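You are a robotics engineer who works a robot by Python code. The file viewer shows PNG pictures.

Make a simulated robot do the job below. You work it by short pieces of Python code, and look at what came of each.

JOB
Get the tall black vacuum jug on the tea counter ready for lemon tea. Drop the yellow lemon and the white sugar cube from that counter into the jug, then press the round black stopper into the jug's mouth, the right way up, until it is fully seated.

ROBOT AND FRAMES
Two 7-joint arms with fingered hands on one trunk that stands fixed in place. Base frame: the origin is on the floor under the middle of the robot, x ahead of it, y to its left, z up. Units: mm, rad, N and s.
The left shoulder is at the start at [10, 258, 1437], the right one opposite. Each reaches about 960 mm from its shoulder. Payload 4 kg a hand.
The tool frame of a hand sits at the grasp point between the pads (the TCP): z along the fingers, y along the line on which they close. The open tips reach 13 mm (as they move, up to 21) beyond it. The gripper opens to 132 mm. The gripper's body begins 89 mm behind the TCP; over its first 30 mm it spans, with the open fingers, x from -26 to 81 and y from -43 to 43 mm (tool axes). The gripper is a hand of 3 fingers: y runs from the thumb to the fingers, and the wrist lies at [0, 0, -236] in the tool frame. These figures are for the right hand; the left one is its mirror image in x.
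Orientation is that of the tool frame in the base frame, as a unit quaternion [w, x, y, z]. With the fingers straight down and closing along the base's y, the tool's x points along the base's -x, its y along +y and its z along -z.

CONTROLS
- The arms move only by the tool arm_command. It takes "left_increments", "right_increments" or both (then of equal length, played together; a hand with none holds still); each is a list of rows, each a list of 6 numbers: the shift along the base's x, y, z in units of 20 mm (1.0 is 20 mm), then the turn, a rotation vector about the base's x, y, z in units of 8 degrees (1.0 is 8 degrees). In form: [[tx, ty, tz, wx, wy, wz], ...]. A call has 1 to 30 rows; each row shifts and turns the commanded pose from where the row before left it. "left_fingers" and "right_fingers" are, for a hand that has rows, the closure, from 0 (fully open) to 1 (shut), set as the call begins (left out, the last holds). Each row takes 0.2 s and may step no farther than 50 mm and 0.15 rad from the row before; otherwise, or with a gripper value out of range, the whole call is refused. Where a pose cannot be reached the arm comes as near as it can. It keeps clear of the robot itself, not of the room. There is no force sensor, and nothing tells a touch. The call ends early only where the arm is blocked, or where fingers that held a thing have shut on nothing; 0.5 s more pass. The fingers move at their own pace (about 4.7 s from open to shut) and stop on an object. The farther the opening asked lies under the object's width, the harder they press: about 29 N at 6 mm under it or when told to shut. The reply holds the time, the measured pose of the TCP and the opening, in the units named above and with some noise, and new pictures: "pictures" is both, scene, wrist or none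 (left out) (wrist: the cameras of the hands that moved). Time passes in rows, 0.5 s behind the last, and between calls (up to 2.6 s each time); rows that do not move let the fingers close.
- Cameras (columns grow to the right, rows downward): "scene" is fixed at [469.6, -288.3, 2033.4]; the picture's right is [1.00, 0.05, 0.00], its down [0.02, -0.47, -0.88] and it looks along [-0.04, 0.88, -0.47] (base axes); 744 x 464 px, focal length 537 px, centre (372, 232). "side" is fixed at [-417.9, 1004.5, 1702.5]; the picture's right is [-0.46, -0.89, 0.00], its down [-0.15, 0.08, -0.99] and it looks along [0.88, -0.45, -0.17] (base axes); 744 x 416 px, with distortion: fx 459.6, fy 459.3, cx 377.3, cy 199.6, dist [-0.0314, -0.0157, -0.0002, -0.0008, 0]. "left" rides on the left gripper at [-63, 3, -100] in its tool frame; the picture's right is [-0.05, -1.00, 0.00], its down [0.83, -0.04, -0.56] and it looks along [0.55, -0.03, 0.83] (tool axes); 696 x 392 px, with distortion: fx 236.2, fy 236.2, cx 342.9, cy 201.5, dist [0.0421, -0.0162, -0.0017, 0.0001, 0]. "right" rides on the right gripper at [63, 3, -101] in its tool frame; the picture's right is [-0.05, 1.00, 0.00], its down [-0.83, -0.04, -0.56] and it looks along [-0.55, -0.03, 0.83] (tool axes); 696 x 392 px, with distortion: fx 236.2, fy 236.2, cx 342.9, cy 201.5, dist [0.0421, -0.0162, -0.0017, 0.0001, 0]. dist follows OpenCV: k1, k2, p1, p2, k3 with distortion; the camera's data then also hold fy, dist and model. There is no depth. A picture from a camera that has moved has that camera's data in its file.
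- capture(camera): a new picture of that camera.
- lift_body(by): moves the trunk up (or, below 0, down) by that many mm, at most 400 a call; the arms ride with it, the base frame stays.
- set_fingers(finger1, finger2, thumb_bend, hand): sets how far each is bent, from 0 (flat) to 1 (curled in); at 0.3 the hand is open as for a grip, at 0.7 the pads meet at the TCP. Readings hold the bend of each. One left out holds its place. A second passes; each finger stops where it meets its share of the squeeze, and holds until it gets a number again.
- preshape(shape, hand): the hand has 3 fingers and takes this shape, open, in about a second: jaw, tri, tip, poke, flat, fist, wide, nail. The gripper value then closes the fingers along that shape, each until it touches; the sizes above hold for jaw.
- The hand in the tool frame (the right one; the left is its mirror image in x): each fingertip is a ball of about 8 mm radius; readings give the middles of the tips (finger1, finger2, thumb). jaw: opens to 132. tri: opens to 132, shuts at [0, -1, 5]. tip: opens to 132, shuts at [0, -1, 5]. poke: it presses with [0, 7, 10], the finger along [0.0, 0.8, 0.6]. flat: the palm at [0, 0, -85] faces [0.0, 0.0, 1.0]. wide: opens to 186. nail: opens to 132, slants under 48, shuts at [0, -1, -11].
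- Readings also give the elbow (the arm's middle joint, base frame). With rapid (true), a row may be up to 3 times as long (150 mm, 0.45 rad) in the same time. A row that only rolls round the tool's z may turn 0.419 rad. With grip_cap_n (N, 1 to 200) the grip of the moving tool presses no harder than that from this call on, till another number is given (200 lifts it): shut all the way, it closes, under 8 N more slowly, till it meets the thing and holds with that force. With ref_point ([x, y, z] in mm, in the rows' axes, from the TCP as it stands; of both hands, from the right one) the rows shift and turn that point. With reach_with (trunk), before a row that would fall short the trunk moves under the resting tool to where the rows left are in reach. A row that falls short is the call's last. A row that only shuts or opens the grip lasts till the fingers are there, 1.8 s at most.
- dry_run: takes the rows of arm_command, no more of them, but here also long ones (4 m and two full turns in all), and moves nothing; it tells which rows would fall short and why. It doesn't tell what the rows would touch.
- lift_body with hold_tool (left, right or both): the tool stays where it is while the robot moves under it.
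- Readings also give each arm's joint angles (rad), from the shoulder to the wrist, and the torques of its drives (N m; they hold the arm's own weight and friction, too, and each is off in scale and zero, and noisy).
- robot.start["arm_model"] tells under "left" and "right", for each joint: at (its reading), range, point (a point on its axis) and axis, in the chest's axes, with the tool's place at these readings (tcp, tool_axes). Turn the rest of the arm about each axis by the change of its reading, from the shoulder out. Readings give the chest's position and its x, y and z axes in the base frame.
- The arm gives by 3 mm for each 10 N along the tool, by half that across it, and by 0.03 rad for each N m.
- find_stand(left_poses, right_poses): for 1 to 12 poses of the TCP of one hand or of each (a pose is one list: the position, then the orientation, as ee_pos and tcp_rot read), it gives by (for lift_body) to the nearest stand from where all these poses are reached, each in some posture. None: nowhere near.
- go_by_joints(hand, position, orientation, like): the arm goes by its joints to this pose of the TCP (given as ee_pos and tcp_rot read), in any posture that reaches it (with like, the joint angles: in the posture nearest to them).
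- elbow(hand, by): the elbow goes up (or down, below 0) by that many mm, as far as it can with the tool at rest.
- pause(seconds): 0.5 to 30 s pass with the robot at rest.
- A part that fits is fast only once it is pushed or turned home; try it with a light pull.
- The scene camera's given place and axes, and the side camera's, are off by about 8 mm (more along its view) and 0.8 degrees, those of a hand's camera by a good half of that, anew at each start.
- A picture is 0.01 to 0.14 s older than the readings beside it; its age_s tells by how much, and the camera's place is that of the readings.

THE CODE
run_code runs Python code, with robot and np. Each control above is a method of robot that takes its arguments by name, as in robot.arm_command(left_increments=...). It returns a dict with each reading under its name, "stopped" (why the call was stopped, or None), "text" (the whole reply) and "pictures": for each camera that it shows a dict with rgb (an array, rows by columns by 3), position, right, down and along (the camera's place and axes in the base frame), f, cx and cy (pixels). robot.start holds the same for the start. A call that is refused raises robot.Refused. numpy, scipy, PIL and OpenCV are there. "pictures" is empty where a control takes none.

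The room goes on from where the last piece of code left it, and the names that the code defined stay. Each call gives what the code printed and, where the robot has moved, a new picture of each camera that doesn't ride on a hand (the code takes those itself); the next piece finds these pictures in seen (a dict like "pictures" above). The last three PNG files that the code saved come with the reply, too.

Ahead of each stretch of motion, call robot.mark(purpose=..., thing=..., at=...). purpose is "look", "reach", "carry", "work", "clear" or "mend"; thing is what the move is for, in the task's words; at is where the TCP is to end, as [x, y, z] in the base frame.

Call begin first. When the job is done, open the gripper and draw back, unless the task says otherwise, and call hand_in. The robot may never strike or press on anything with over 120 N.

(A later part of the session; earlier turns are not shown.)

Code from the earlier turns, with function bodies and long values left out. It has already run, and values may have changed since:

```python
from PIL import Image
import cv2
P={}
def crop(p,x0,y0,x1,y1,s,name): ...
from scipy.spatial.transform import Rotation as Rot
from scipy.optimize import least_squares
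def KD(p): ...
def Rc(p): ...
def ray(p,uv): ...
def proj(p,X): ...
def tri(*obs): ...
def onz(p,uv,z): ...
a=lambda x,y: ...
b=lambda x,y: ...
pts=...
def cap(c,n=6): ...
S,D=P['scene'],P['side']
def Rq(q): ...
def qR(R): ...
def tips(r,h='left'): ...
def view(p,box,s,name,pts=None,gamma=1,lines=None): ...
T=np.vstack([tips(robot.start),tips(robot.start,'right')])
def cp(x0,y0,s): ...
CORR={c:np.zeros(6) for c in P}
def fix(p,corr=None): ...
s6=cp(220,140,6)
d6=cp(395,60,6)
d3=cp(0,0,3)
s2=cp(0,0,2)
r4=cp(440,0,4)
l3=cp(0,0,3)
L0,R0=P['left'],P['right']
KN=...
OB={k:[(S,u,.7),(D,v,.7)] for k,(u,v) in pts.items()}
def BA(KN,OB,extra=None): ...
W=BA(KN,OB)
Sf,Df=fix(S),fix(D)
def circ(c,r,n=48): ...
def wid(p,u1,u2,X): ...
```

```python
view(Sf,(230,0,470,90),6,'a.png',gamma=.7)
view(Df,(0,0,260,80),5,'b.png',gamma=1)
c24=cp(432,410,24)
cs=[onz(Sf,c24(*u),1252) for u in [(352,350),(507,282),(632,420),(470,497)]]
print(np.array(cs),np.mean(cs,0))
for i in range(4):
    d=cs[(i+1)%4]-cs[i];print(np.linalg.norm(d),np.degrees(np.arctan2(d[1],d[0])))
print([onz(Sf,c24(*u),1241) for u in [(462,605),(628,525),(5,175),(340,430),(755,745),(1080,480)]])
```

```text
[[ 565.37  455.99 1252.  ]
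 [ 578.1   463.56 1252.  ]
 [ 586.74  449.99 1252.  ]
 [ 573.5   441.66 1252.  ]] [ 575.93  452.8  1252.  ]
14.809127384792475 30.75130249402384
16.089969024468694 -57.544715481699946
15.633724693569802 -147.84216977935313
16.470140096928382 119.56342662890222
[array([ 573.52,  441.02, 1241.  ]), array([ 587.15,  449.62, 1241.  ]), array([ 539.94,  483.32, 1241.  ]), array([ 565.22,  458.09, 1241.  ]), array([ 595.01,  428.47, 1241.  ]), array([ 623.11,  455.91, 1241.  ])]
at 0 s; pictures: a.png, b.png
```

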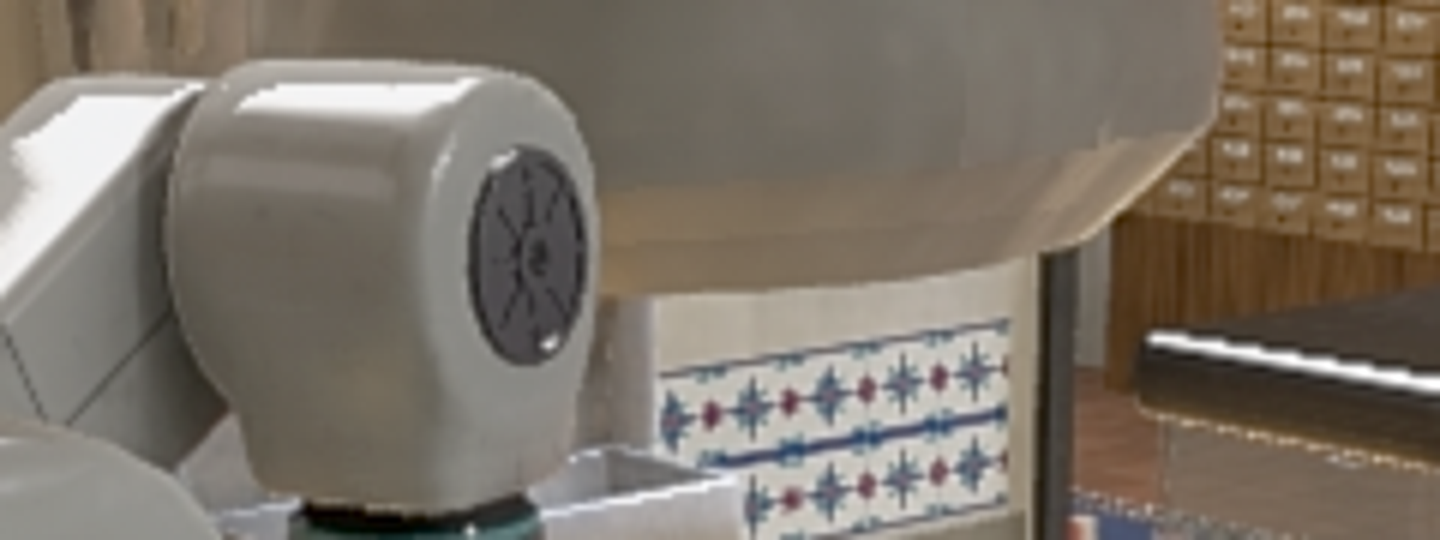

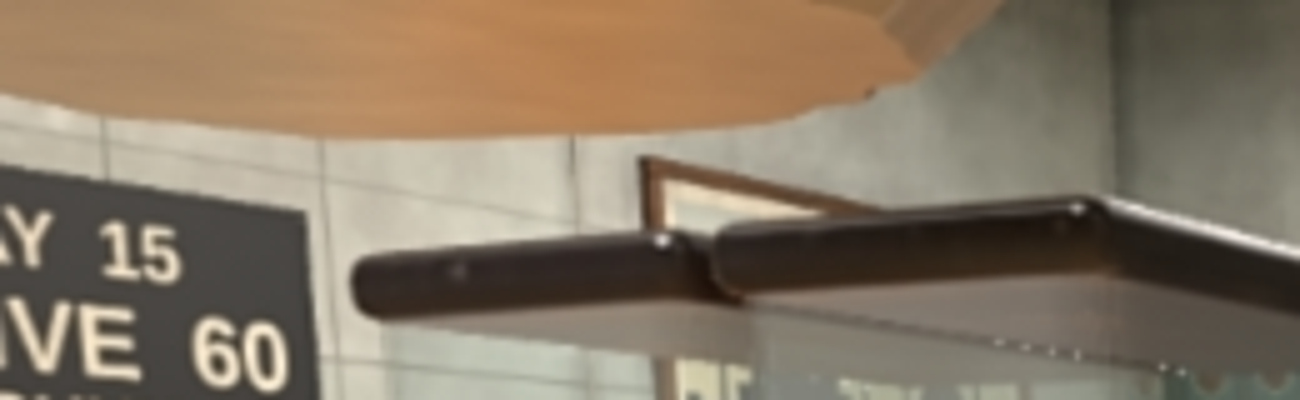

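```python
q6=cp(230,0,6);q5=cp(0,0,5)
for z in [1820,1835,1850,1865,1880]:
    A=np.array([onz(Sf,q6(*u),z)[:2] for u in [(600,297),(750,292),(900,278),(1000,260),(1075,245)]])
    B=np.array([onz(Df,q5(*u),z)[:2] for u in [(0,92),(100,116),(330,140),(600,135),(790,118),(918,78),(880,22),(810,0)]])
    X=np.vstack([A,B]);o=least_squares(lambda c:np.linalg.norm(X-c[:2],axis=1)-c[2],[350,1050,200])
    print(z,o.x,np.std(o.fun));print(A.round().tolist(),B.round().tolist())
AM=robot.start['arm_model']['left']
CH=np.array(robot.start['chest position']);CA=np.array(robot.start['chest axes'])
def fk(q):
    R=np.eye(3);t=np.zeros(3);ptsj=[]
    for i in range(7):
        p=np.array(AM['point'][i]);ax=np.array(AM['axis'][i]);ax/=np.linalg.norm(ax)
        ptsj.append(R@p+t)
        Ri=Rot.from_rotvec(ax*(q[i]-AM['at'][i])).as_matrix()
        t=R@(p-Ri@p)+t;R=R@Ri
    return CH+CA.T@(R@np.array(AM['tcp'])+t),CA.T@R@np.array(AM['tool_axes']).T,CH+np.array(ptsj)@CA
print(fk(robot.start['left_joint angles']))
def RT(psi,th):
    psi,th=np.radians([psi,th])
    z=np.array([np.sin(th)*np.cos(psi),np.sin(th)*np.sin(psi),-np.cos(th)]);y=np.array([-np.sin(psi),np.cos(psi),0])
    return np.c_[np.cross(y,z),y,z]
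lo,hi=np.array(AM['range']).T
def ik(p,R,q0,w=.5):
    q0=np.clip(q0,lo+1e-3,hi-1e-3)
    def r(q):
        P_,R_,_=fk(q);return np.r_[P_-p,200*Rot.from_matrix(R_@R.T).as_rotvec(),w*(q-q0)]
    o=least_squares(r,q0,bounds=(lo,hi));return o.x,np.linalg.norm(o.fun[:6])
def rows_of(poses,p0,R0):
    out=[]
    for p,R in poses:
        out.append(list(map(float,np.r_[(p-p0)/20,np.degrees(Rot.from_matrix(R@R0.T).as_rotvec())/8])));p0,R0=p,R
    return out
from scipy.interpolate import CubicSpline,PchipInterpolator
def path(wps,step=30,rstep=6,ease=True):
    # wps rows: x,y,z,psi,theta ; smooth curve through them
    w=np.array(wps,float)
    seg=np.maximum(np.linalg.norm(np.diff(w[:,:3],axis=0),axis=1)/step,np.linalg.norm(np.diff(w[:,3:],axis=0),axis=1)/rstep)
    s=np.r_[0,np.cumsum(seg)];f=PchipInterpolator(s,w)
    n=max(2,int(np.ceil(s[-1]+(1.6 if ease else 0))))
    v=np.ones(n)
    if ease and n>=4: v[0]=v[-1]=.4;v[1]=v[-2]=.8
    return f(np.cumsum(v)/v.sum()*s[-1])
def poses(W5): return [(w[:3],RT(w[3],w[4])) for w in W5]
CUR=np.array([324.6,464.8,1702.2,0,0])
def dry(wps,**k):
    W5=path([CUR]+list(wps),**k);print(len(W5))
    r=robot.dry_run(left_increments=rows_of(poses(W5),CUR[:3],RT(*CUR[3:])));print(r['text']);return W5
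lem=W['lemon']
pre=lem-RT(45,45)[:,2]*120
W5=dry([[*pre,45,45],[*lem,45,45]])
q=np.array(robot.start['left_joint angles'])
for p,R in poses(W5):
    q,e=ik(p,R,q);print(p,q,round(e,1),fk(q)[2][3])
```

```text
1820 [ 301301.82 -271368.31  406037.59] 30.139218707853814
[[277.0, 1185.0], [341.0, 1201.0], [406.0, 1244.0], [450.0, 1301.0], [486.0, 1351.0]] [[233.0, 1134.0], [257.0, 1119.0], [273.0, 1074.0], [243.0, 1013.0], [204.0, 972.0], [148.0, 948.0], [100.0, 959.0], [87.0, 972.0]]
1835 [ 622418.45 -639068.63  892631.28] 32.08953640553006
[[290.0, 1085.0], [350.0, 1100.0], [410.0, 1139.0], [452.0, 1193.0], [485.0, 1240.0]] [[316.0, 1151.0], [343.0, 1134.0], [361.0, 1083.0], [327.0, 1015.0], [284.0, 968.0], [220.0, 941.0], [166.0, 954.0], [152.0, 969.0]]
1850 [ 283.86 1111.32  158.8 ] 19.660113622654688
[[303.0, 985.0], [359.0, 998.0], [414.0, 1035.0], [453.0, 1085.0], [483.0, 1128.0]] [[399.0, 1168.0], [429.0, 1150.0], [449.0, 1093.0], [411.0, 1017.0], [363.0, 965.0], [292.0, 935.0], [231.0, 948.0], [216.0, 965.0]]
1865 [ 346.66 1093.53  172.24] 17.771311193388534
[[316.0, 884.0], [367.0, 897.0], [419.0, 931.0], [454.0, 977.0], [482.0, 1017.0]] [[482.0, 1185.0], [515.0, 1165.0], [536.0, 1103.0], [495.0, 1018.0], [442.0, 961.0], [364.0, 928.0], [297.0, 943.0], [280.0, 962.0]]
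1880 [  22.19 1327.81  599.83] 47.92214388696743
[[329.0, 784.0], [376.0, 796.0], [423.0, 827.0], [455.0, 868.0], [481.0, 905.0]] [[565.0, 1203.0], [601.0, 1180.0], [624.0, 1112.0], [580.0, 1020.0], [521.0, 958.0], [436.0, 921.0], [363.0, 938.0], [344.0, 958.0]]
(array([ 322.25,  462.05, 1703.23]), array([[-1.,  0.,  0.],
       [ 0.,  1.,  0.],
       [-0.,  0., -1.]]), array([[  11.  ,  184.6 , 1436.31],
       [  11.  ,  258.2 , 1436.31],
       [  40.52,  231.09, 1529.97],
       [ 118.91,  197.49, 1754.13],
       [ 169.1 ,  279.37, 1831.28],
       [ 322.06,  461.74, 1939.63],
       [ 322.16,  461.75, 1884.63]]))
21
left hand would fall short: row 4, 5, 6, 7, 8, 9, 10 (row 4: the arm would meet the robot's body; short by 11.0 mm and 0.035 rad; another posture of the arm reaches the last pose; with reach_with the robot looks for a place from which the rows are in reach)
left fingertips at the last pose, as now bent (base frame): [[627.0, 657.0, 1273.0], [615.0, 645.0, 1256.0], [726.0, 545.0, 1265.0]]
[ 333.29  464.86 1692.58] [ 2.83 -0.28  1.81  1.33  0.44  1.96 -2.68] 0.0 [ 121.59  193.82 1752.48]
[ 350.45  465.37 1673.44] [ 2.82 -0.32  1.81  1.43  0.51  1.87 -2.61] 0.0 [ 123.88  180.27 1748.6 ]
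[ 371.5   466.7  1649.69] [ 2.8  -0.37  1.82  1.55  0.6   1.74 -2.54] 0.0 [ 127.57  163.34 1742.5 ]
[ 392.12  468.76 1626.13] [ 2.83 -0.4   1.89  1.65  0.64  1.59 -2.44] 0.0 [ 119.84  153.08 1741.99]
[ 412.32  471.51 1602.75] [ 2.9  -0.4   2.01  1.74  0.63  1.41 -2.33] 0.0 [ 102.85  151.8  1747.08]
[ 432.1   474.91 1579.55] [ 2.93 -0.4   2.1   1.81  0.64  1.24 -2.25] 0.0 [  94.3   150.61 1749.08]
[ 451.5   478.94 1556.51] [ 2.94 -0.4   2.16  1.88  0.66  1.08 -2.18] 0.0 [  92.67  149.56 1749.14]
[ 470.51  483.54 1533.64] [ 2.93 -0.4   2.22  1.94  0.69  0.94 -2.13] 0.0 [  97.15  148.65 1747.62]
[ 489.16  488.68 1510.92] [ 2.9  -0.4   2.26  1.98  0.74  0.8  -2.1 ] 0.0 [ 107.02  147.89 1744.45]
[ 507.46  494.33 1488.35] [ 2.86 -0.4   2.3   2.01  0.8   0.68 -2.08] 0.0 [ 120.48  148.5  1740.15]
[ 525.41  500.44 1465.91] [ 2.81 -0.38  2.34  2.02  0.86  0.57 -2.06] 0.0 [ 135.52  152.42 1735.71]
[ 543.05  506.98 1443.61] [ 2.77 -0.36  2.37  2.02  0.9   0.46 -2.04] 0.0 [ 151.79  159.59 1730.91]
[ 560.37  513.91 1421.43] [ 2.71 -0.32  2.41  2.    0.94  0.37 -2.04] 0.0 [ 168.9   169.77 1725.42]
[ 577.39  521.19 1399.37] [ 2.66 -0.28  2.44  1.98  0.97  0.29 -2.03] 0.0 [ 186.41  182.59 1718.89]
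[ 594.14  528.79 1377.41] [ 2.6  -0.24  2.47  1.94  1.    0.22 -2.03] 0.0 [ 203.94  197.49 1710.95]
[ 610.61  536.66 1355.56] [ 2.55 -0.19  2.49  1.89  1.01  0.17 -2.03] 0.0 [ 221.15  213.77 1701.27]
[ 626.62  546.46 1333.91] [ 2.49 -0.13  2.51  1.83  1.01  0.13 -2.04] 0.0 [ 237.86  231.74 1689.64]
[ 641.87  560.55 1312.63] [ 2.42 -0.07  2.53  1.76  1.02  0.11 -2.05] 0.0 [ 253.93  251.9  1675.65]
[ 656.55  577.24 1291.61] [ 2.36 -0.01  2.54  1.68  1.02  0.09 -2.06] 0.0 [ 269.23  271.99 1658.72]
[ 668.02  591.26 1274.92] [ 2.3   0.03  2.54  1.61  1.02  0.08 -2.07] 0.0 [ 280.92  286.6  1642.89]
[ 673.7   598.18 1266.58] [ 2.27  0.05  2.54  1.57  1.03  0.09 -2.07] 0.0 [ 286.6   293.12 1634.21]
at 0 s; pictures: scene, side
```

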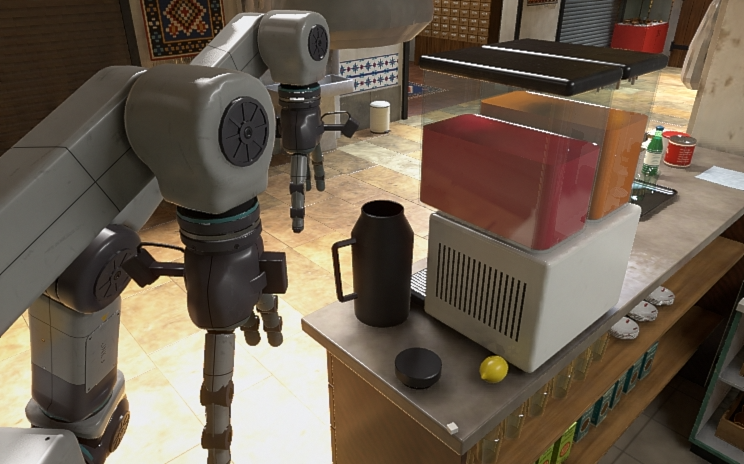

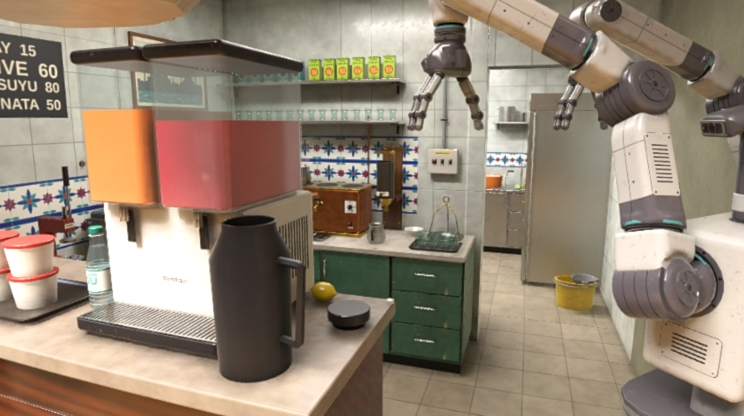

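```python
pre=lem-RT(45,45)[:,2]*60+[0,0,60]
print(pre)
for mid in [[480,540,1620,25,20],[500,560,1580,30,25],[470,520,1600,20,12],[530,560,1520,35,25]]:
    print(mid);W5=dry([mid,[*pre,45,45],[*lem,45,45]])
```

```text
[ 643.7   568.18 1369.01]
[480, 540, 1620, 25, 20]
22
every row is in reach
left fingertips at the last pose, as now bent (base frame): [[627.0, 657.0, 1273.0], [615.0, 645.0, 1256.0], [726.0, 545.0, 1265.0]]
[500, 560, 1580, 30, 25]
22
every row is in reach
left fingertips at the last pose, as now bent (base frame): [[627.0, 657.0, 1273.0], [615.0, 645.0, 1256.0], [726.0, 545.0, 1265.0]]
[470, 520, 1600, 20, 12]
22
every row is in reach
left fingertips at the last pose, as now bent (base frame): [[627.0, 657.0, 1273.0], [615.0, 645.0, 1256.0], [726.0, 545.0, 1265.0]]
[530, 560, 1520, 35, 25]
22
every row is in reach
left fingertips at the last pose, as now bent (base frame): [[627.0, 657.0, 1273.0], [615.0, 645.0, 1256.0], [726.0, 545.0, 1265.0]]
at 0 s; pictures: scene, side
```

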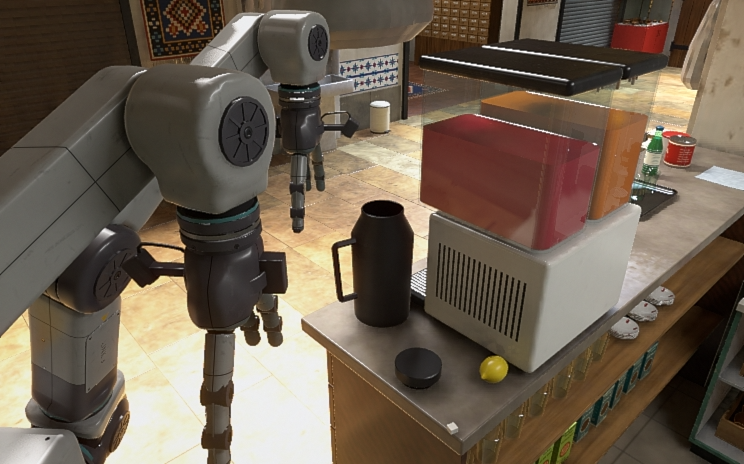

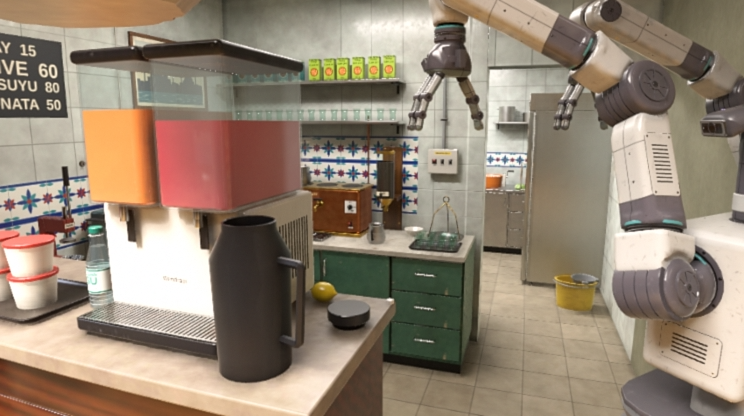

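```python
M=W['mouth'];sug=np.array([576,452.8,1247]);st=W['stop']
pre=lem+[-35,-35,75]
plan=[[500,535,1560,28,20],[*pre,45,45],[*lem,45,45],[625,575,1380,45,43],[520,690,1580,48,38],[*(M+[0,0,70]),50,35],[*(M+[0,0,28]),50,35],[440,740,1600,48,32],[540,540,1450,35,10],[*(sug+[0,0,60]),31,0],[*(sug+[0,0,8]),31,0],[550,520,1400,35,10],[470,700,1570,45,28],[*(M+[0,0,25]),50,33],[440,740,1590,48,32],[500,620,1420,45,30],[*(st+[0,0,-10]),45,30],[500,620,1420,45,30],[450,740,1595,48,30],[*(M+[0,0,60]),50,30],[*(M+[0,0,10]),50,30]]
r=robot.dry_run(left_increments=rows_of(poses(np.array(plan,float)),CUR[:3],RT(*CUR[3:])));print(r['text'])
```

```text
every row is in reach
left fingertips at the last pose, as now bent (base frame): [[379.0, 886.0, 1538.0], [365.0, 870.0, 1526.0], [486.0, 782.0, 1533.0]]
at 0 s; pictures: scene, side
```

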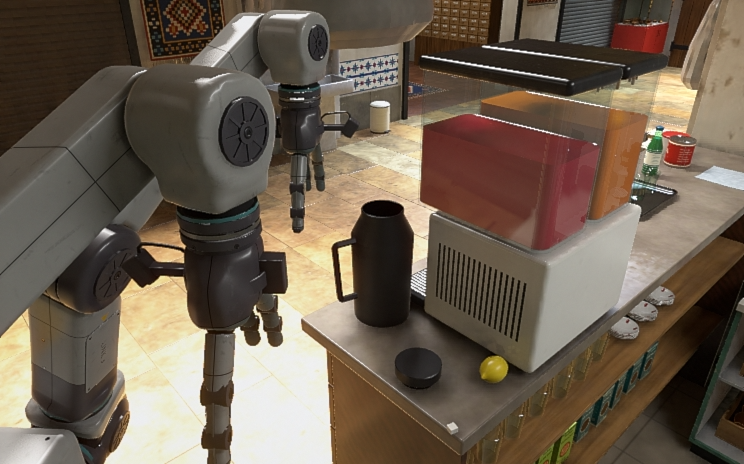

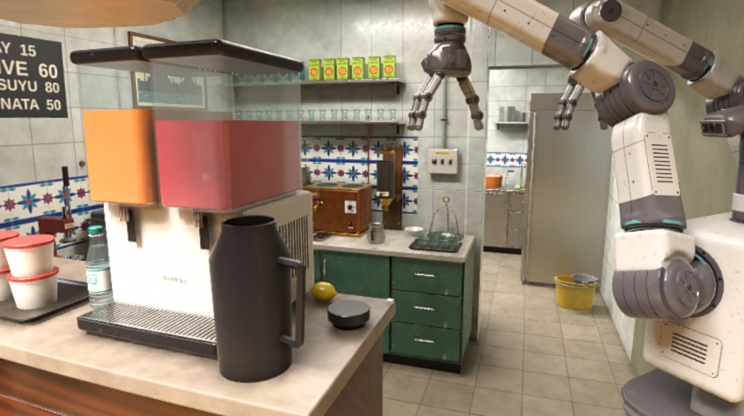

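```python
LOG=[]
def show(r):
    print('stopped',r['stopped'],'t',r['t'])
    for k in ['left_ee_pos','left_opening','left_bend','left_fingertips','left_joint angles','left_joint torques','left_elbow','chest position']: print(k,r[k])
    print('cmd',CUR,'rot err deg',np.degrees(Rot.from_matrix(Rq(r['left_tcp_rot'])@RT(*CUR[3:]).T).as_rotvec()))
def go(wps,fingers=None,step=30,rstep=6,ease=True,hold=0,check=True,**kw):
    global CUR,LAST
    W5=path([CUR]+list(wps),step,rstep,ease) if len(wps) else np.zeros((0,5))
    rows=rows_of(poses(W5),CUR[:3],RT(*CUR[3:]))+[[0.]*6]*hold
    if check and len(wps):
        t=robot.dry_run(left_increments=rows)['text']
        if not t.startswith('every row'): print(t);return None
    if fingers is not None: kw['left_fingers']=fingers
    r=robot.arm_command(left_increments=rows,**kw)
    if len(wps): CUR=W5[-1].copy()
    LAST=r;LOG.append((CUR.copy(),r));print(len(rows),'rows');show(r)
    if r['stopped']: print(r['text'])
    return r
def snap(n=5):
    o={}
    for c in ['scene','side','left']:
        o[c]=cap(c,n);o[c]['name']=c
    o['r']=LAST;o['cur']=CUR.copy();return o
robot.mark(purpose='reach',thing='yellow lemon',at=[float(x) for x in lem])
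go([[500,545,1570,28,22],[*pre,45,45]],fingers=.3,step=34)
V1=snap()
T1=tips(LAST);KP=np.vstack([T1,lem,W['lemontip'],st,sug,W['slot1b'],W['slot1t']])
view(fix(V1['left']),(0,0,696,392),2,'a.png',KP,.8)
view(fix(V1['scene']),(380,240,560,450),6,'b.png',KP,.7)
view(fix(V1['side']),(280,190,430,340),8,'c.png',KP,.8)
```

```text
17 rows
stopped None t 3.9
left_ee_pos [636.3, 562.3, 1341.3]
left_opening 90.5
left_bend [0.42, 0.42, 0.43]
left_fingertips [[-12.3, 53.2, 4.6], [11.1, 53.3, 5.4], [0.0, -55.1, 3.5]]
left_joint angles [2.41, -0.194, 2.426, 1.789, 1.227, 0.223, -2.178]
left_joint torques [21.76, -2.11, -4.88, -7.0, 0.79, -0.55, -0.05]
left_elbow [251.6, 210.1, 1671.3]
chest position [-26.6, 1.8, 1436.3]
cmd [ 638.7   563.18 1341.58   45.     45.  ] rot err deg [0.12 0.09 0.14]
at 4 s; pictures: scene, side, a.png, b.png, c.png
```

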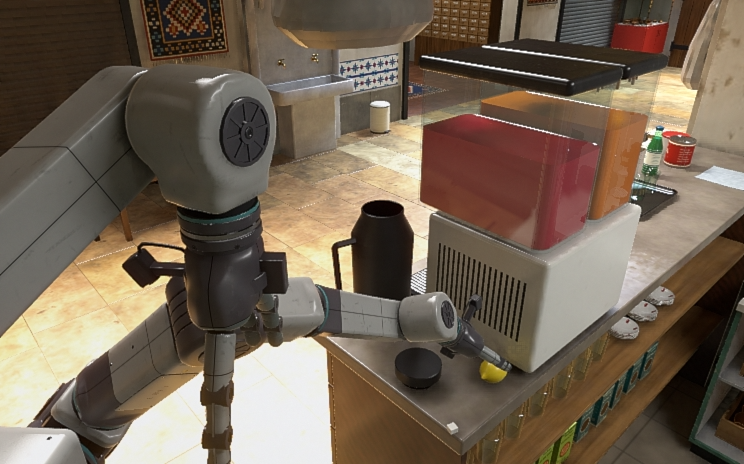

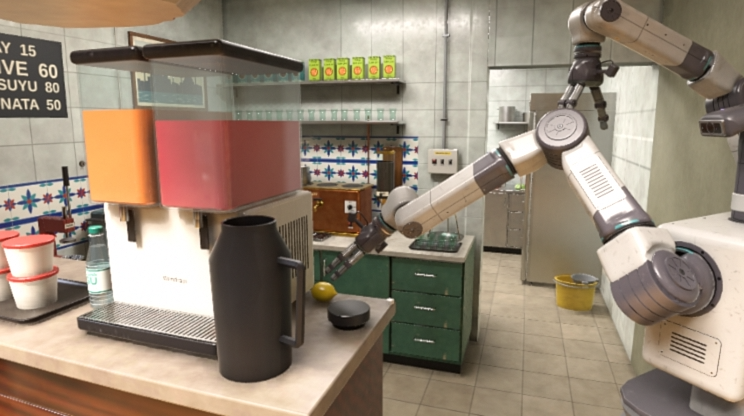

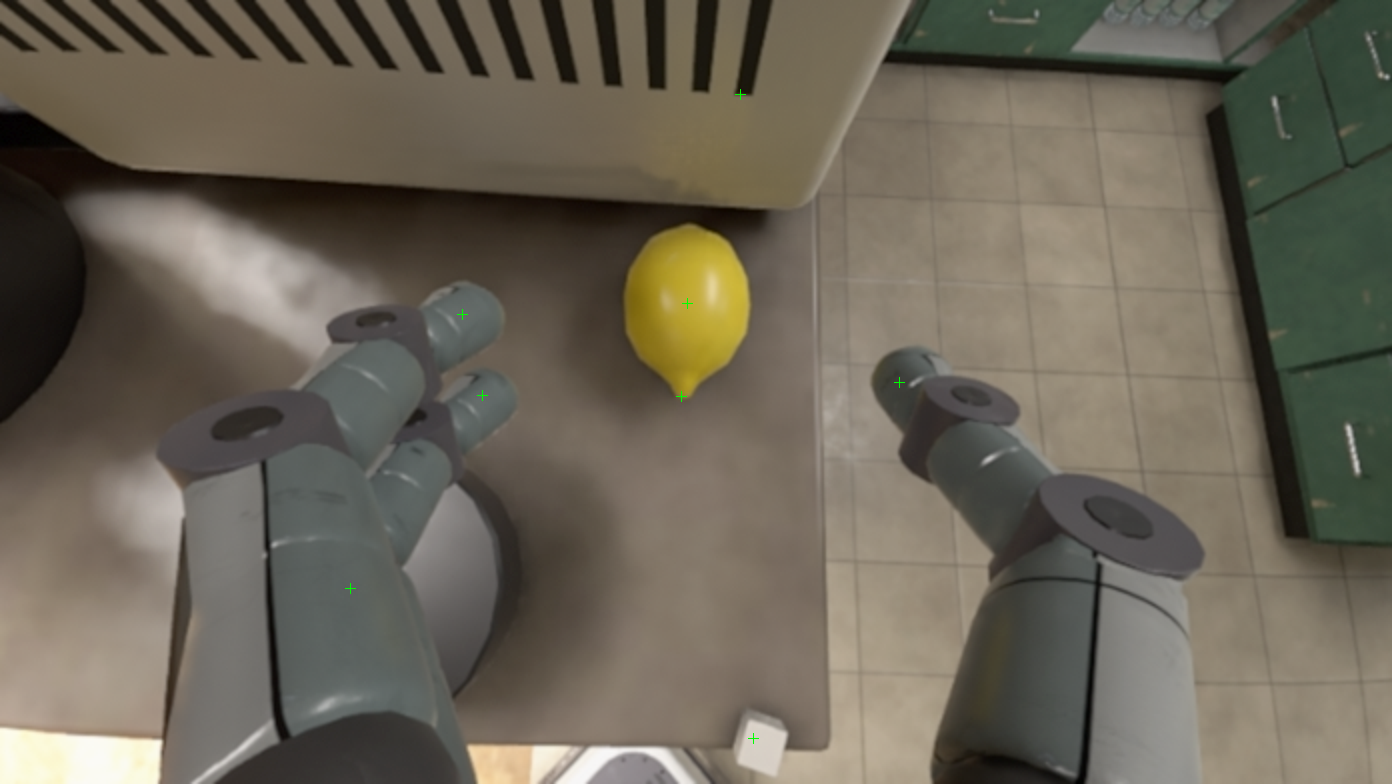

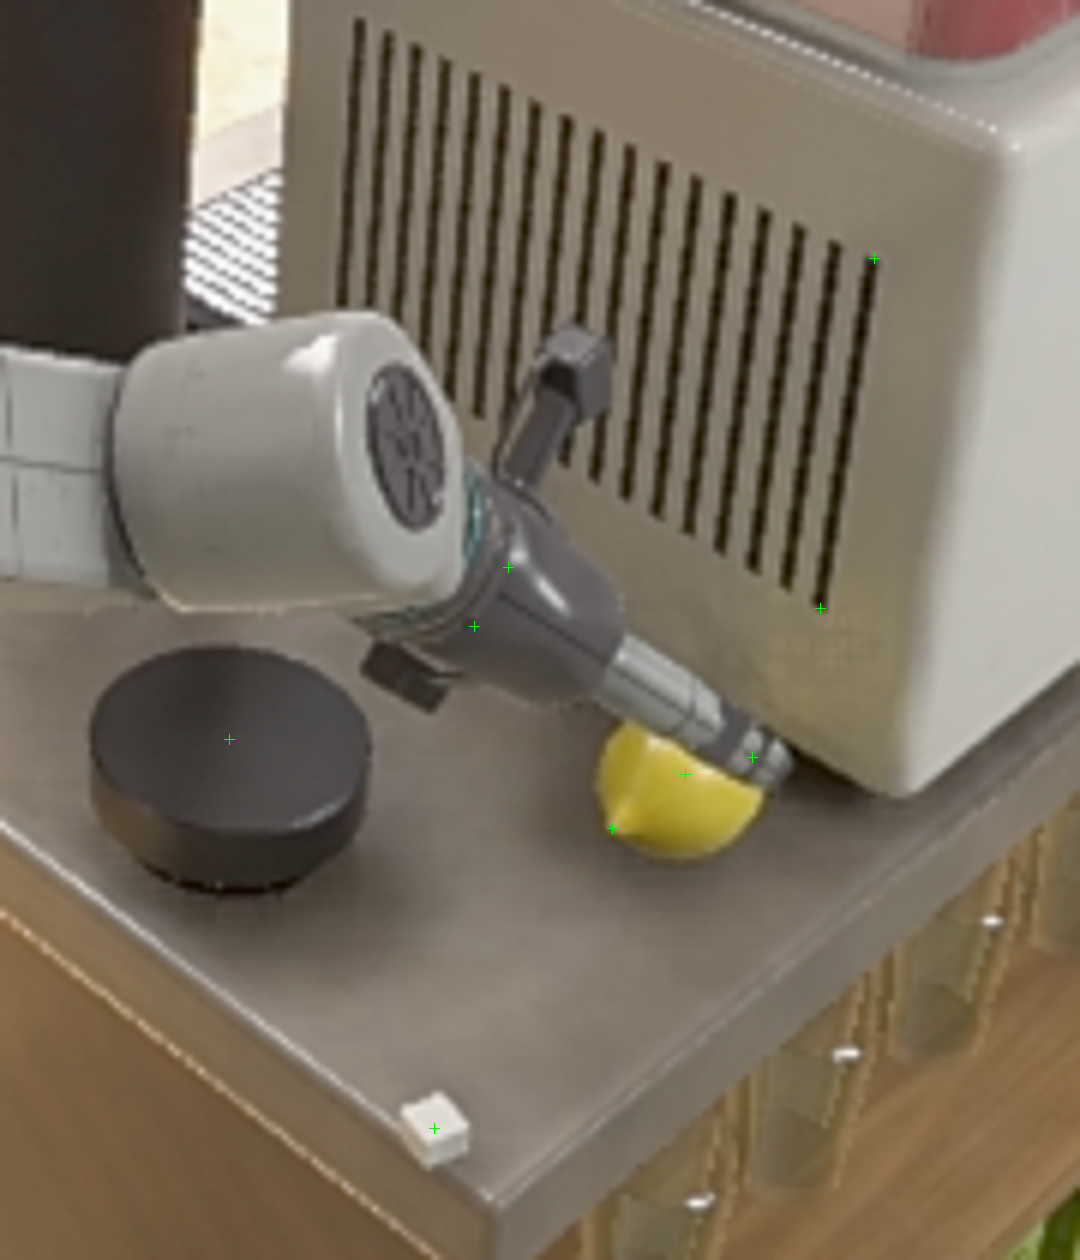

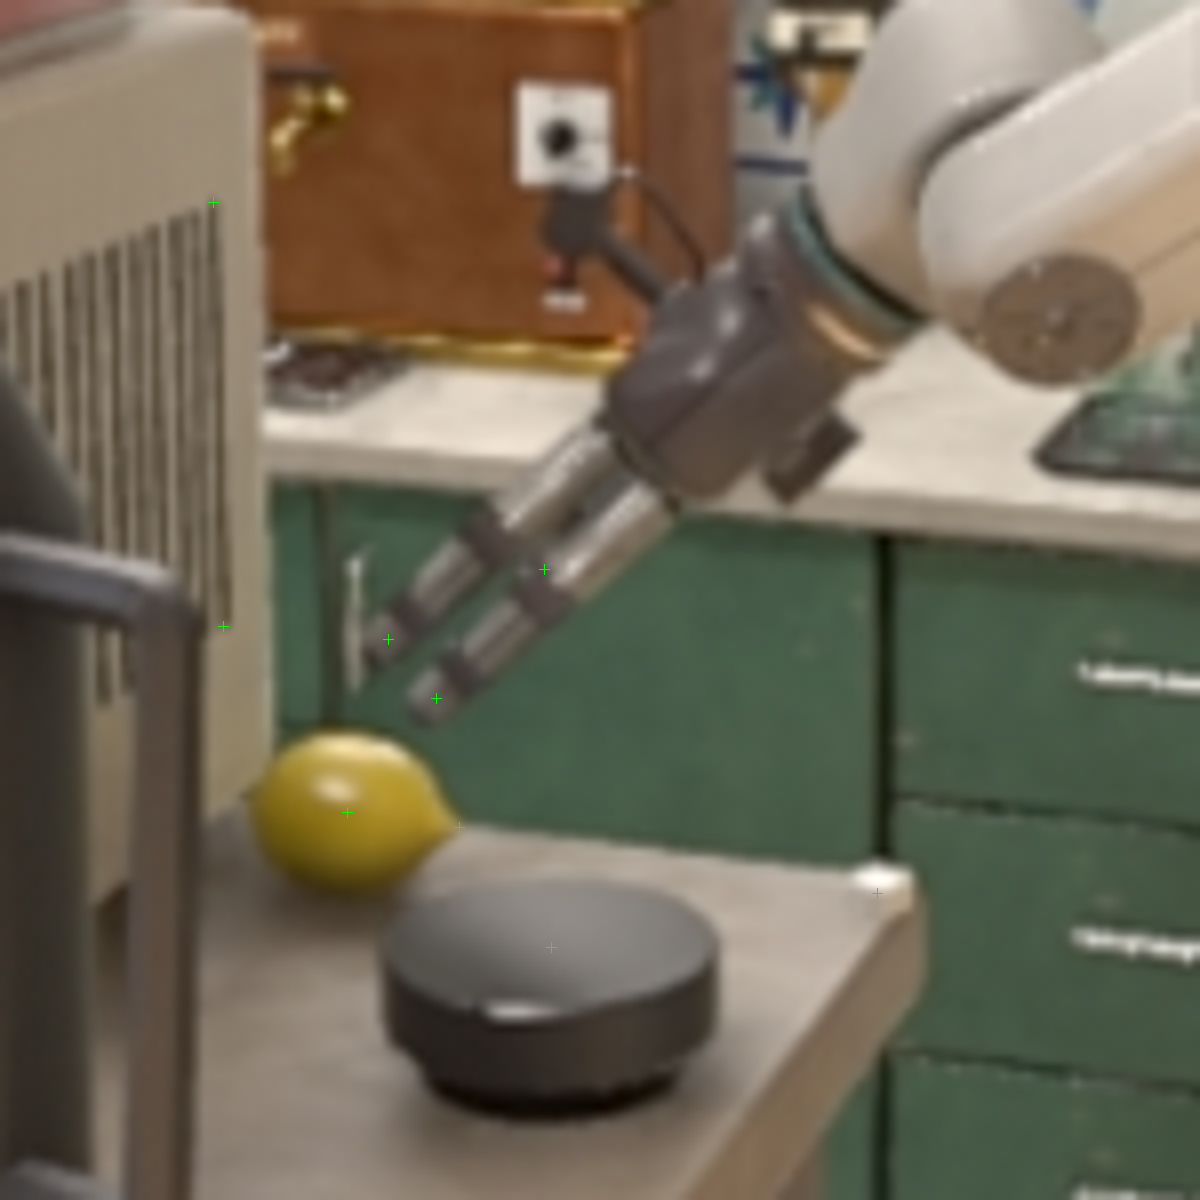

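```python
L1=V1['left'];e6=cp(380,240,6);e8=cp(280,190,8);d12=cp(300,270,12)
OB['lemon'].append((L1,s2(687,300),1.5));OB['lemontip'].append((L1,s2(684,397),1.5));OB['slot1b'].append((L1,s2(745,95),1))
OB['corner'].append((L1,s2(825,746),2))
OB['sugar']=[(S,c24(490,387),.5),(D,d12(1078,355),.7),(L1,s2(761,746),1)]
OB['slot8b']=[(S,e6(594,482),.7),(L1,s2(433,72),1)]
KN+=[(L1,s2(470,314),T1[0],3),(L1,s2(488,397),T1[1],3),(L1,s2(905,380),T1[2],3),(D,e8(383,645),T1[0],.8),(D,e8(432,703),T1[1],.8),(S,e6(763,762),T1[2],1)]
W=BA(KN,OB)
print(wid(fix(L1),s2(624,300),s2(750,300),W['lemon']))
print(L1['r'].keys())
```

```text
scene [-2.19 -5.91  1.65 -1.03  0.46 -0.02]
side [ 1.76 -1.3   8.78 -0.38 -0.1  -0.02]
left [-2.22  2.45 -0.27  0.51 -0.07 -0.02]
right [-0.05  1.59  0.83  0.22  0.05 -0.19]
mouth [ 429.21  829.27 1526.13] [2.03 1.77 1.55] [[-0.0, 0.1], [-0.0, -0.0]]
stop [ 513.17  594.64 1280.67] [1.62 1.68 1.78] [[-0.0, -0.2], [0.2, 0.2], [-0.1, 2.2]]
lemon [ 672.44  598.44 1268.71] [1.45 1.39 2.03] [[0.0, -0.2], [-0.4, 0.0], [0.3, 0.8]]
lemontip [ 643.45  569.58 1268.54] [1.31 1.25 1.94] [[0.1, 0.0], [0.1, 0.0], [-0.1, -0.0]]
sugar [ 575.19  452.44 1254.25] [1.14 1.15 1.52] [[0.2, 0.1], [-0.1, 0.0], [-0.3, 0.2]]
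corner [ 592.11  428.93 1242.17] [1.57 1.61 2.17] [[-0.0, -0.1], [0.0, 0.2], [0.2, -0.0]]
handletop [ 326.54  766.04 1461.14] [1.87 1.94 1.83] [[0.2, -0.1], [0.3, 0.2], [-0.3, 0.2]]
handlebot [ 333.51  772.2  1315.81] [2.14 1.97 2.13] [[-0.1, 0.3], [-0.5, -0.3], [0.5, 0.2]]
corner2 [ 230.96  795.48 1236.05] [3.38 6.49 7.19] [[0.3, 0.1], [-0.0, 0.3]]
lidA [ 504.56  852.4  1854.12] [4.34 4.01 2.92] [[-0.0, -0.1], [0.0, 0.1]]
lidB [ 740.21  616.   1854.76] [3.6  5.11 2.98] [[-0.0, -0.3], [0.1, 0.5]]
bodytop [ 747.87  600.11 1525.61] [3.9  4.97 4.03] [[-0.3, 0.8], [-0.6, -1.1]]
slot1t [ 717.57  622.49 1466.98] [1.72 1.92 1.72] [[0.0, -0.0], [0.0, 0.0]]
slot1b [ 716.97  622.23 1322.9 ] [1.6  1.37 1.82] [[0.0, 0.3], [0.2, -0.1], [-0.1, -0.2]]
slot0b [ 560.18  782.63 1321.43] [ 2.91 17.74 12.08] [[-0.0, 0.1], [0.1, 0.0]]
bodybot0 [ 535.66  813.19 1256.44] [ 4.9  24.64 18.31] [[0.0, -0.4], [-0.3, -0.2]]
slot8b [ 647.34  692.71 1322.7 ] [ 3.33 13.96 12.14] [[-0.1, 0.0], [0.0, -0.0]]
[[0.3, 0.4], [-0.8, -0.1], [0.6, -1.0], [-0.4, 0.3], [-0.0, 0.2], [0.7, 0.1], [0.0, 0.2], [-0.7, -0.2], [0.2, 0.1], [0.3, -0.1], [-0.5, -0.2], [0.2, -0.0], [0.8, -1.3], [-0.4, 0.0], [0.2, -0.1], [0.2, -0.0], [-1.1, -0.3]]
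52.59423475089771
dict_keys(['stopped', 'text', 'taken', 'pictures'])
at 4 s; pictures: none, as the robot has not moved
```

```python
lem=W['lemon'];M=W['mouth'];st=W['stop']
g=lem-2*RT(45,45)[:,2]+[1.2,.6,0]
robot.mark(purpose='reach',thing='yellow lemon',at=[float(x) for x in g])
go([[*g,45,45]],step=22)
go([],fingers=.72,hold=2,grip_cap_n=14)
V2=snap()
T2=tips(LAST);KP=np.vstack([T2,lem,W['lemontip'],st,W['sugar'],W['slot1b'],W['slot1t']])
view(fix(V2['left']),(0,0,696,392),2,'a.png',KP,.8)
view(fix(V2['side']),(280,220,430,340),8,'c.png',KP,.8)
```

```text
6 rows
stopped None t 6.4
left_ee_pos [670.8, 596.2, 1270.6]
left_opening 90.5
left_bend [0.42, 0.42, 0.43]
left_fingertips [[-12.3, 53.2, 4.6], [11.1, 53.3, 5.4], [0.0, -55.1, 3.5]]
left_joint angles [2.286, 0.017, 2.546, 1.623, 1.223, 0.07, -2.25]
left_joint torques [22.58, -3.91, -3.86, -7.62, 0.63, -0.47, 0.02]
left_elbow [284.5, 281.8, 1639.9]
chest position [-26.6, 1.7, 1436.2]
cmd [ 672.64  598.04 1270.13   45.     45.  ] rot err deg [0.12 0.09 0.14]
2 rows
stopped None t 8.2
left_ee_pos [670.8, 596.4, 1270.5]
left_opening 42.6
left_bend [0.6, 0.59, 0.55]
left_fingertips [[-12.1, 24.6, 4.7], [12.4, 27.2, 5.3], [0.0, -32.7, 3.8]]
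left_joint angles [2.286, 0.016, 2.546, 1.623, 1.223, 0.07, -2.248]
left_joint torques [23.87, -4.12, -3.63, -7.38, 0.61, -0.64, -0.02]
left_elbow [283.7, 280.6, 1640.0]
chest position [-26.4, 1.9, 1436.2]
cmd [ 672.64  598.04 1270.13   45.     45.  ] rot err deg [ 0.09  0.01 -0.06]
at 8 s; pictures: scene, side, a.png, c.png
```

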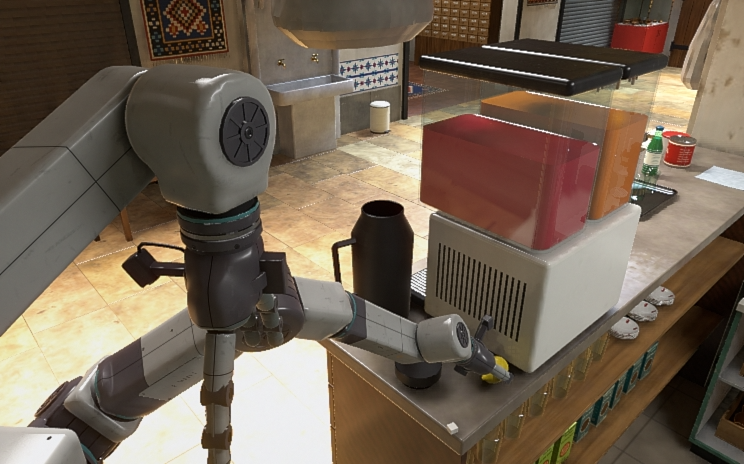

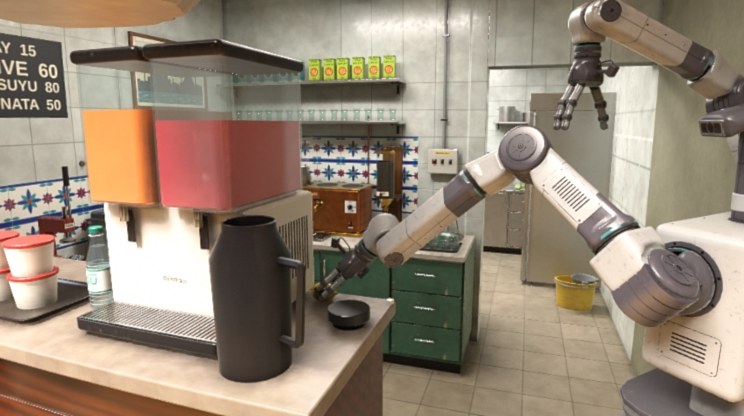

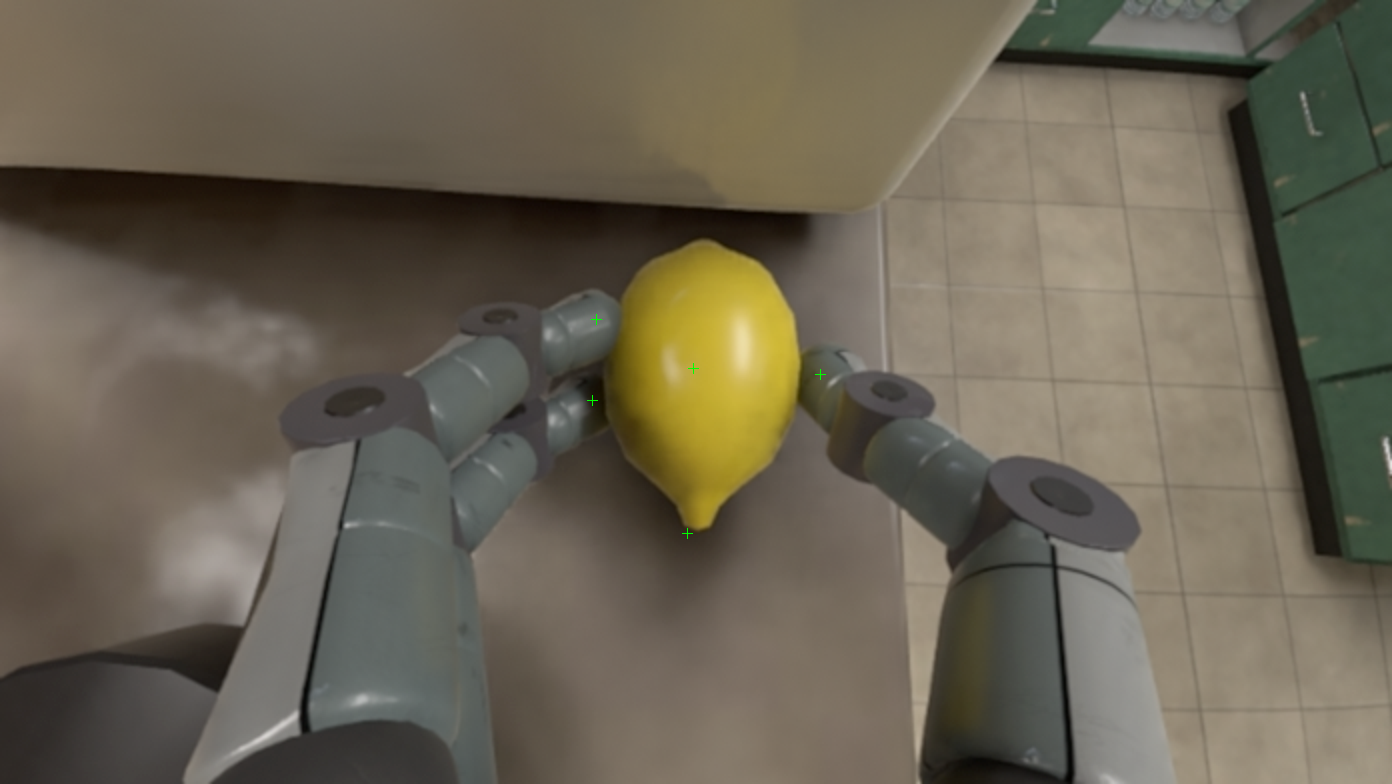

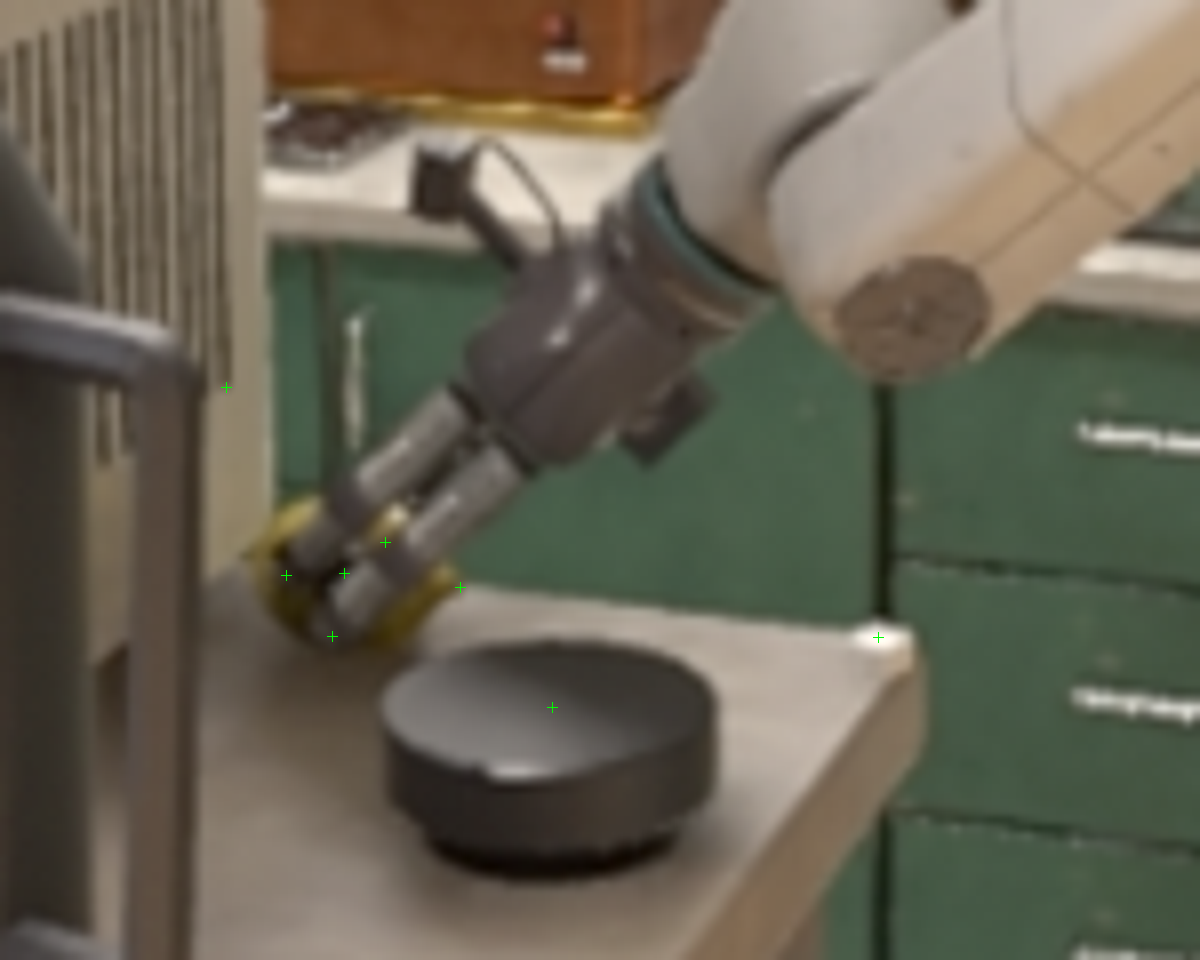

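```python
def UV(u,v,z): return [(u-v)/2**.5,(u+v)/2**.5,z]
def toUV(p): return np.array([(p[0]+p[1])/2**.5,(p[1]-p[0])/2**.5,p[2]])
d=M+[0,0,30]-RT(50,33)@np.array([0,-2,3])+[2.5,2.5,0]
print(d,toUV(d))
robot.mark(purpose='carry',thing='yellow lemon',at=[float(x) for x in d])
go([[*UV(885,-50,1330),45,44],[*UV(868,40,1490),46,40],[*UV(872,170,1588),48,36],[*UV(887,265,1590),50,33.5],[*d,50,33]],fingers=.8,step=28)
V3=snap()
T3=tips(LAST);KP=np.vstack([T3,M])
view(fix(V3['left']),(0,0,696,392),2,'a.png',KP,.6,[circ(M,48.5)])
view(fix(V3['scene']),(320,130,450,260),8,'b.png',KP,.7)
view(fix(V3['side']),(190,140,320,260),8,'c.png',KP,.8)
```

```text
[ 429.13  831.8  1558.65] [ 891.61  284.73 1558.65]
21 rows
stopped None t 12.9
left_ee_pos [426.7, 831.0, 1559.3]
left_opening 42.1
left_bend [0.6, 0.59, 0.55]
left_fingertips [[-12.1, 24.6, 4.7], [12.4, 27.2, 5.3], [0.0, -32.7, 3.8]]
left_joint angles [2.562, 0.272, 1.731, 1.159, 0.822, 1.101, -2.133]
left_joint torques [14.67, -11.77, -4.08, -8.93, 1.21, -0.53, -0.01]
left_elbow [190.4, 381.4, 1700.0]
chest position [-28.3, 3.0, 1435.6]
cmd [ 429.13  831.8  1558.65   50.     33.  ] rot err deg [0.33 0.08 0.06]
at 13 s; pictures: scene, side, a.png, b.png, c.png
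```

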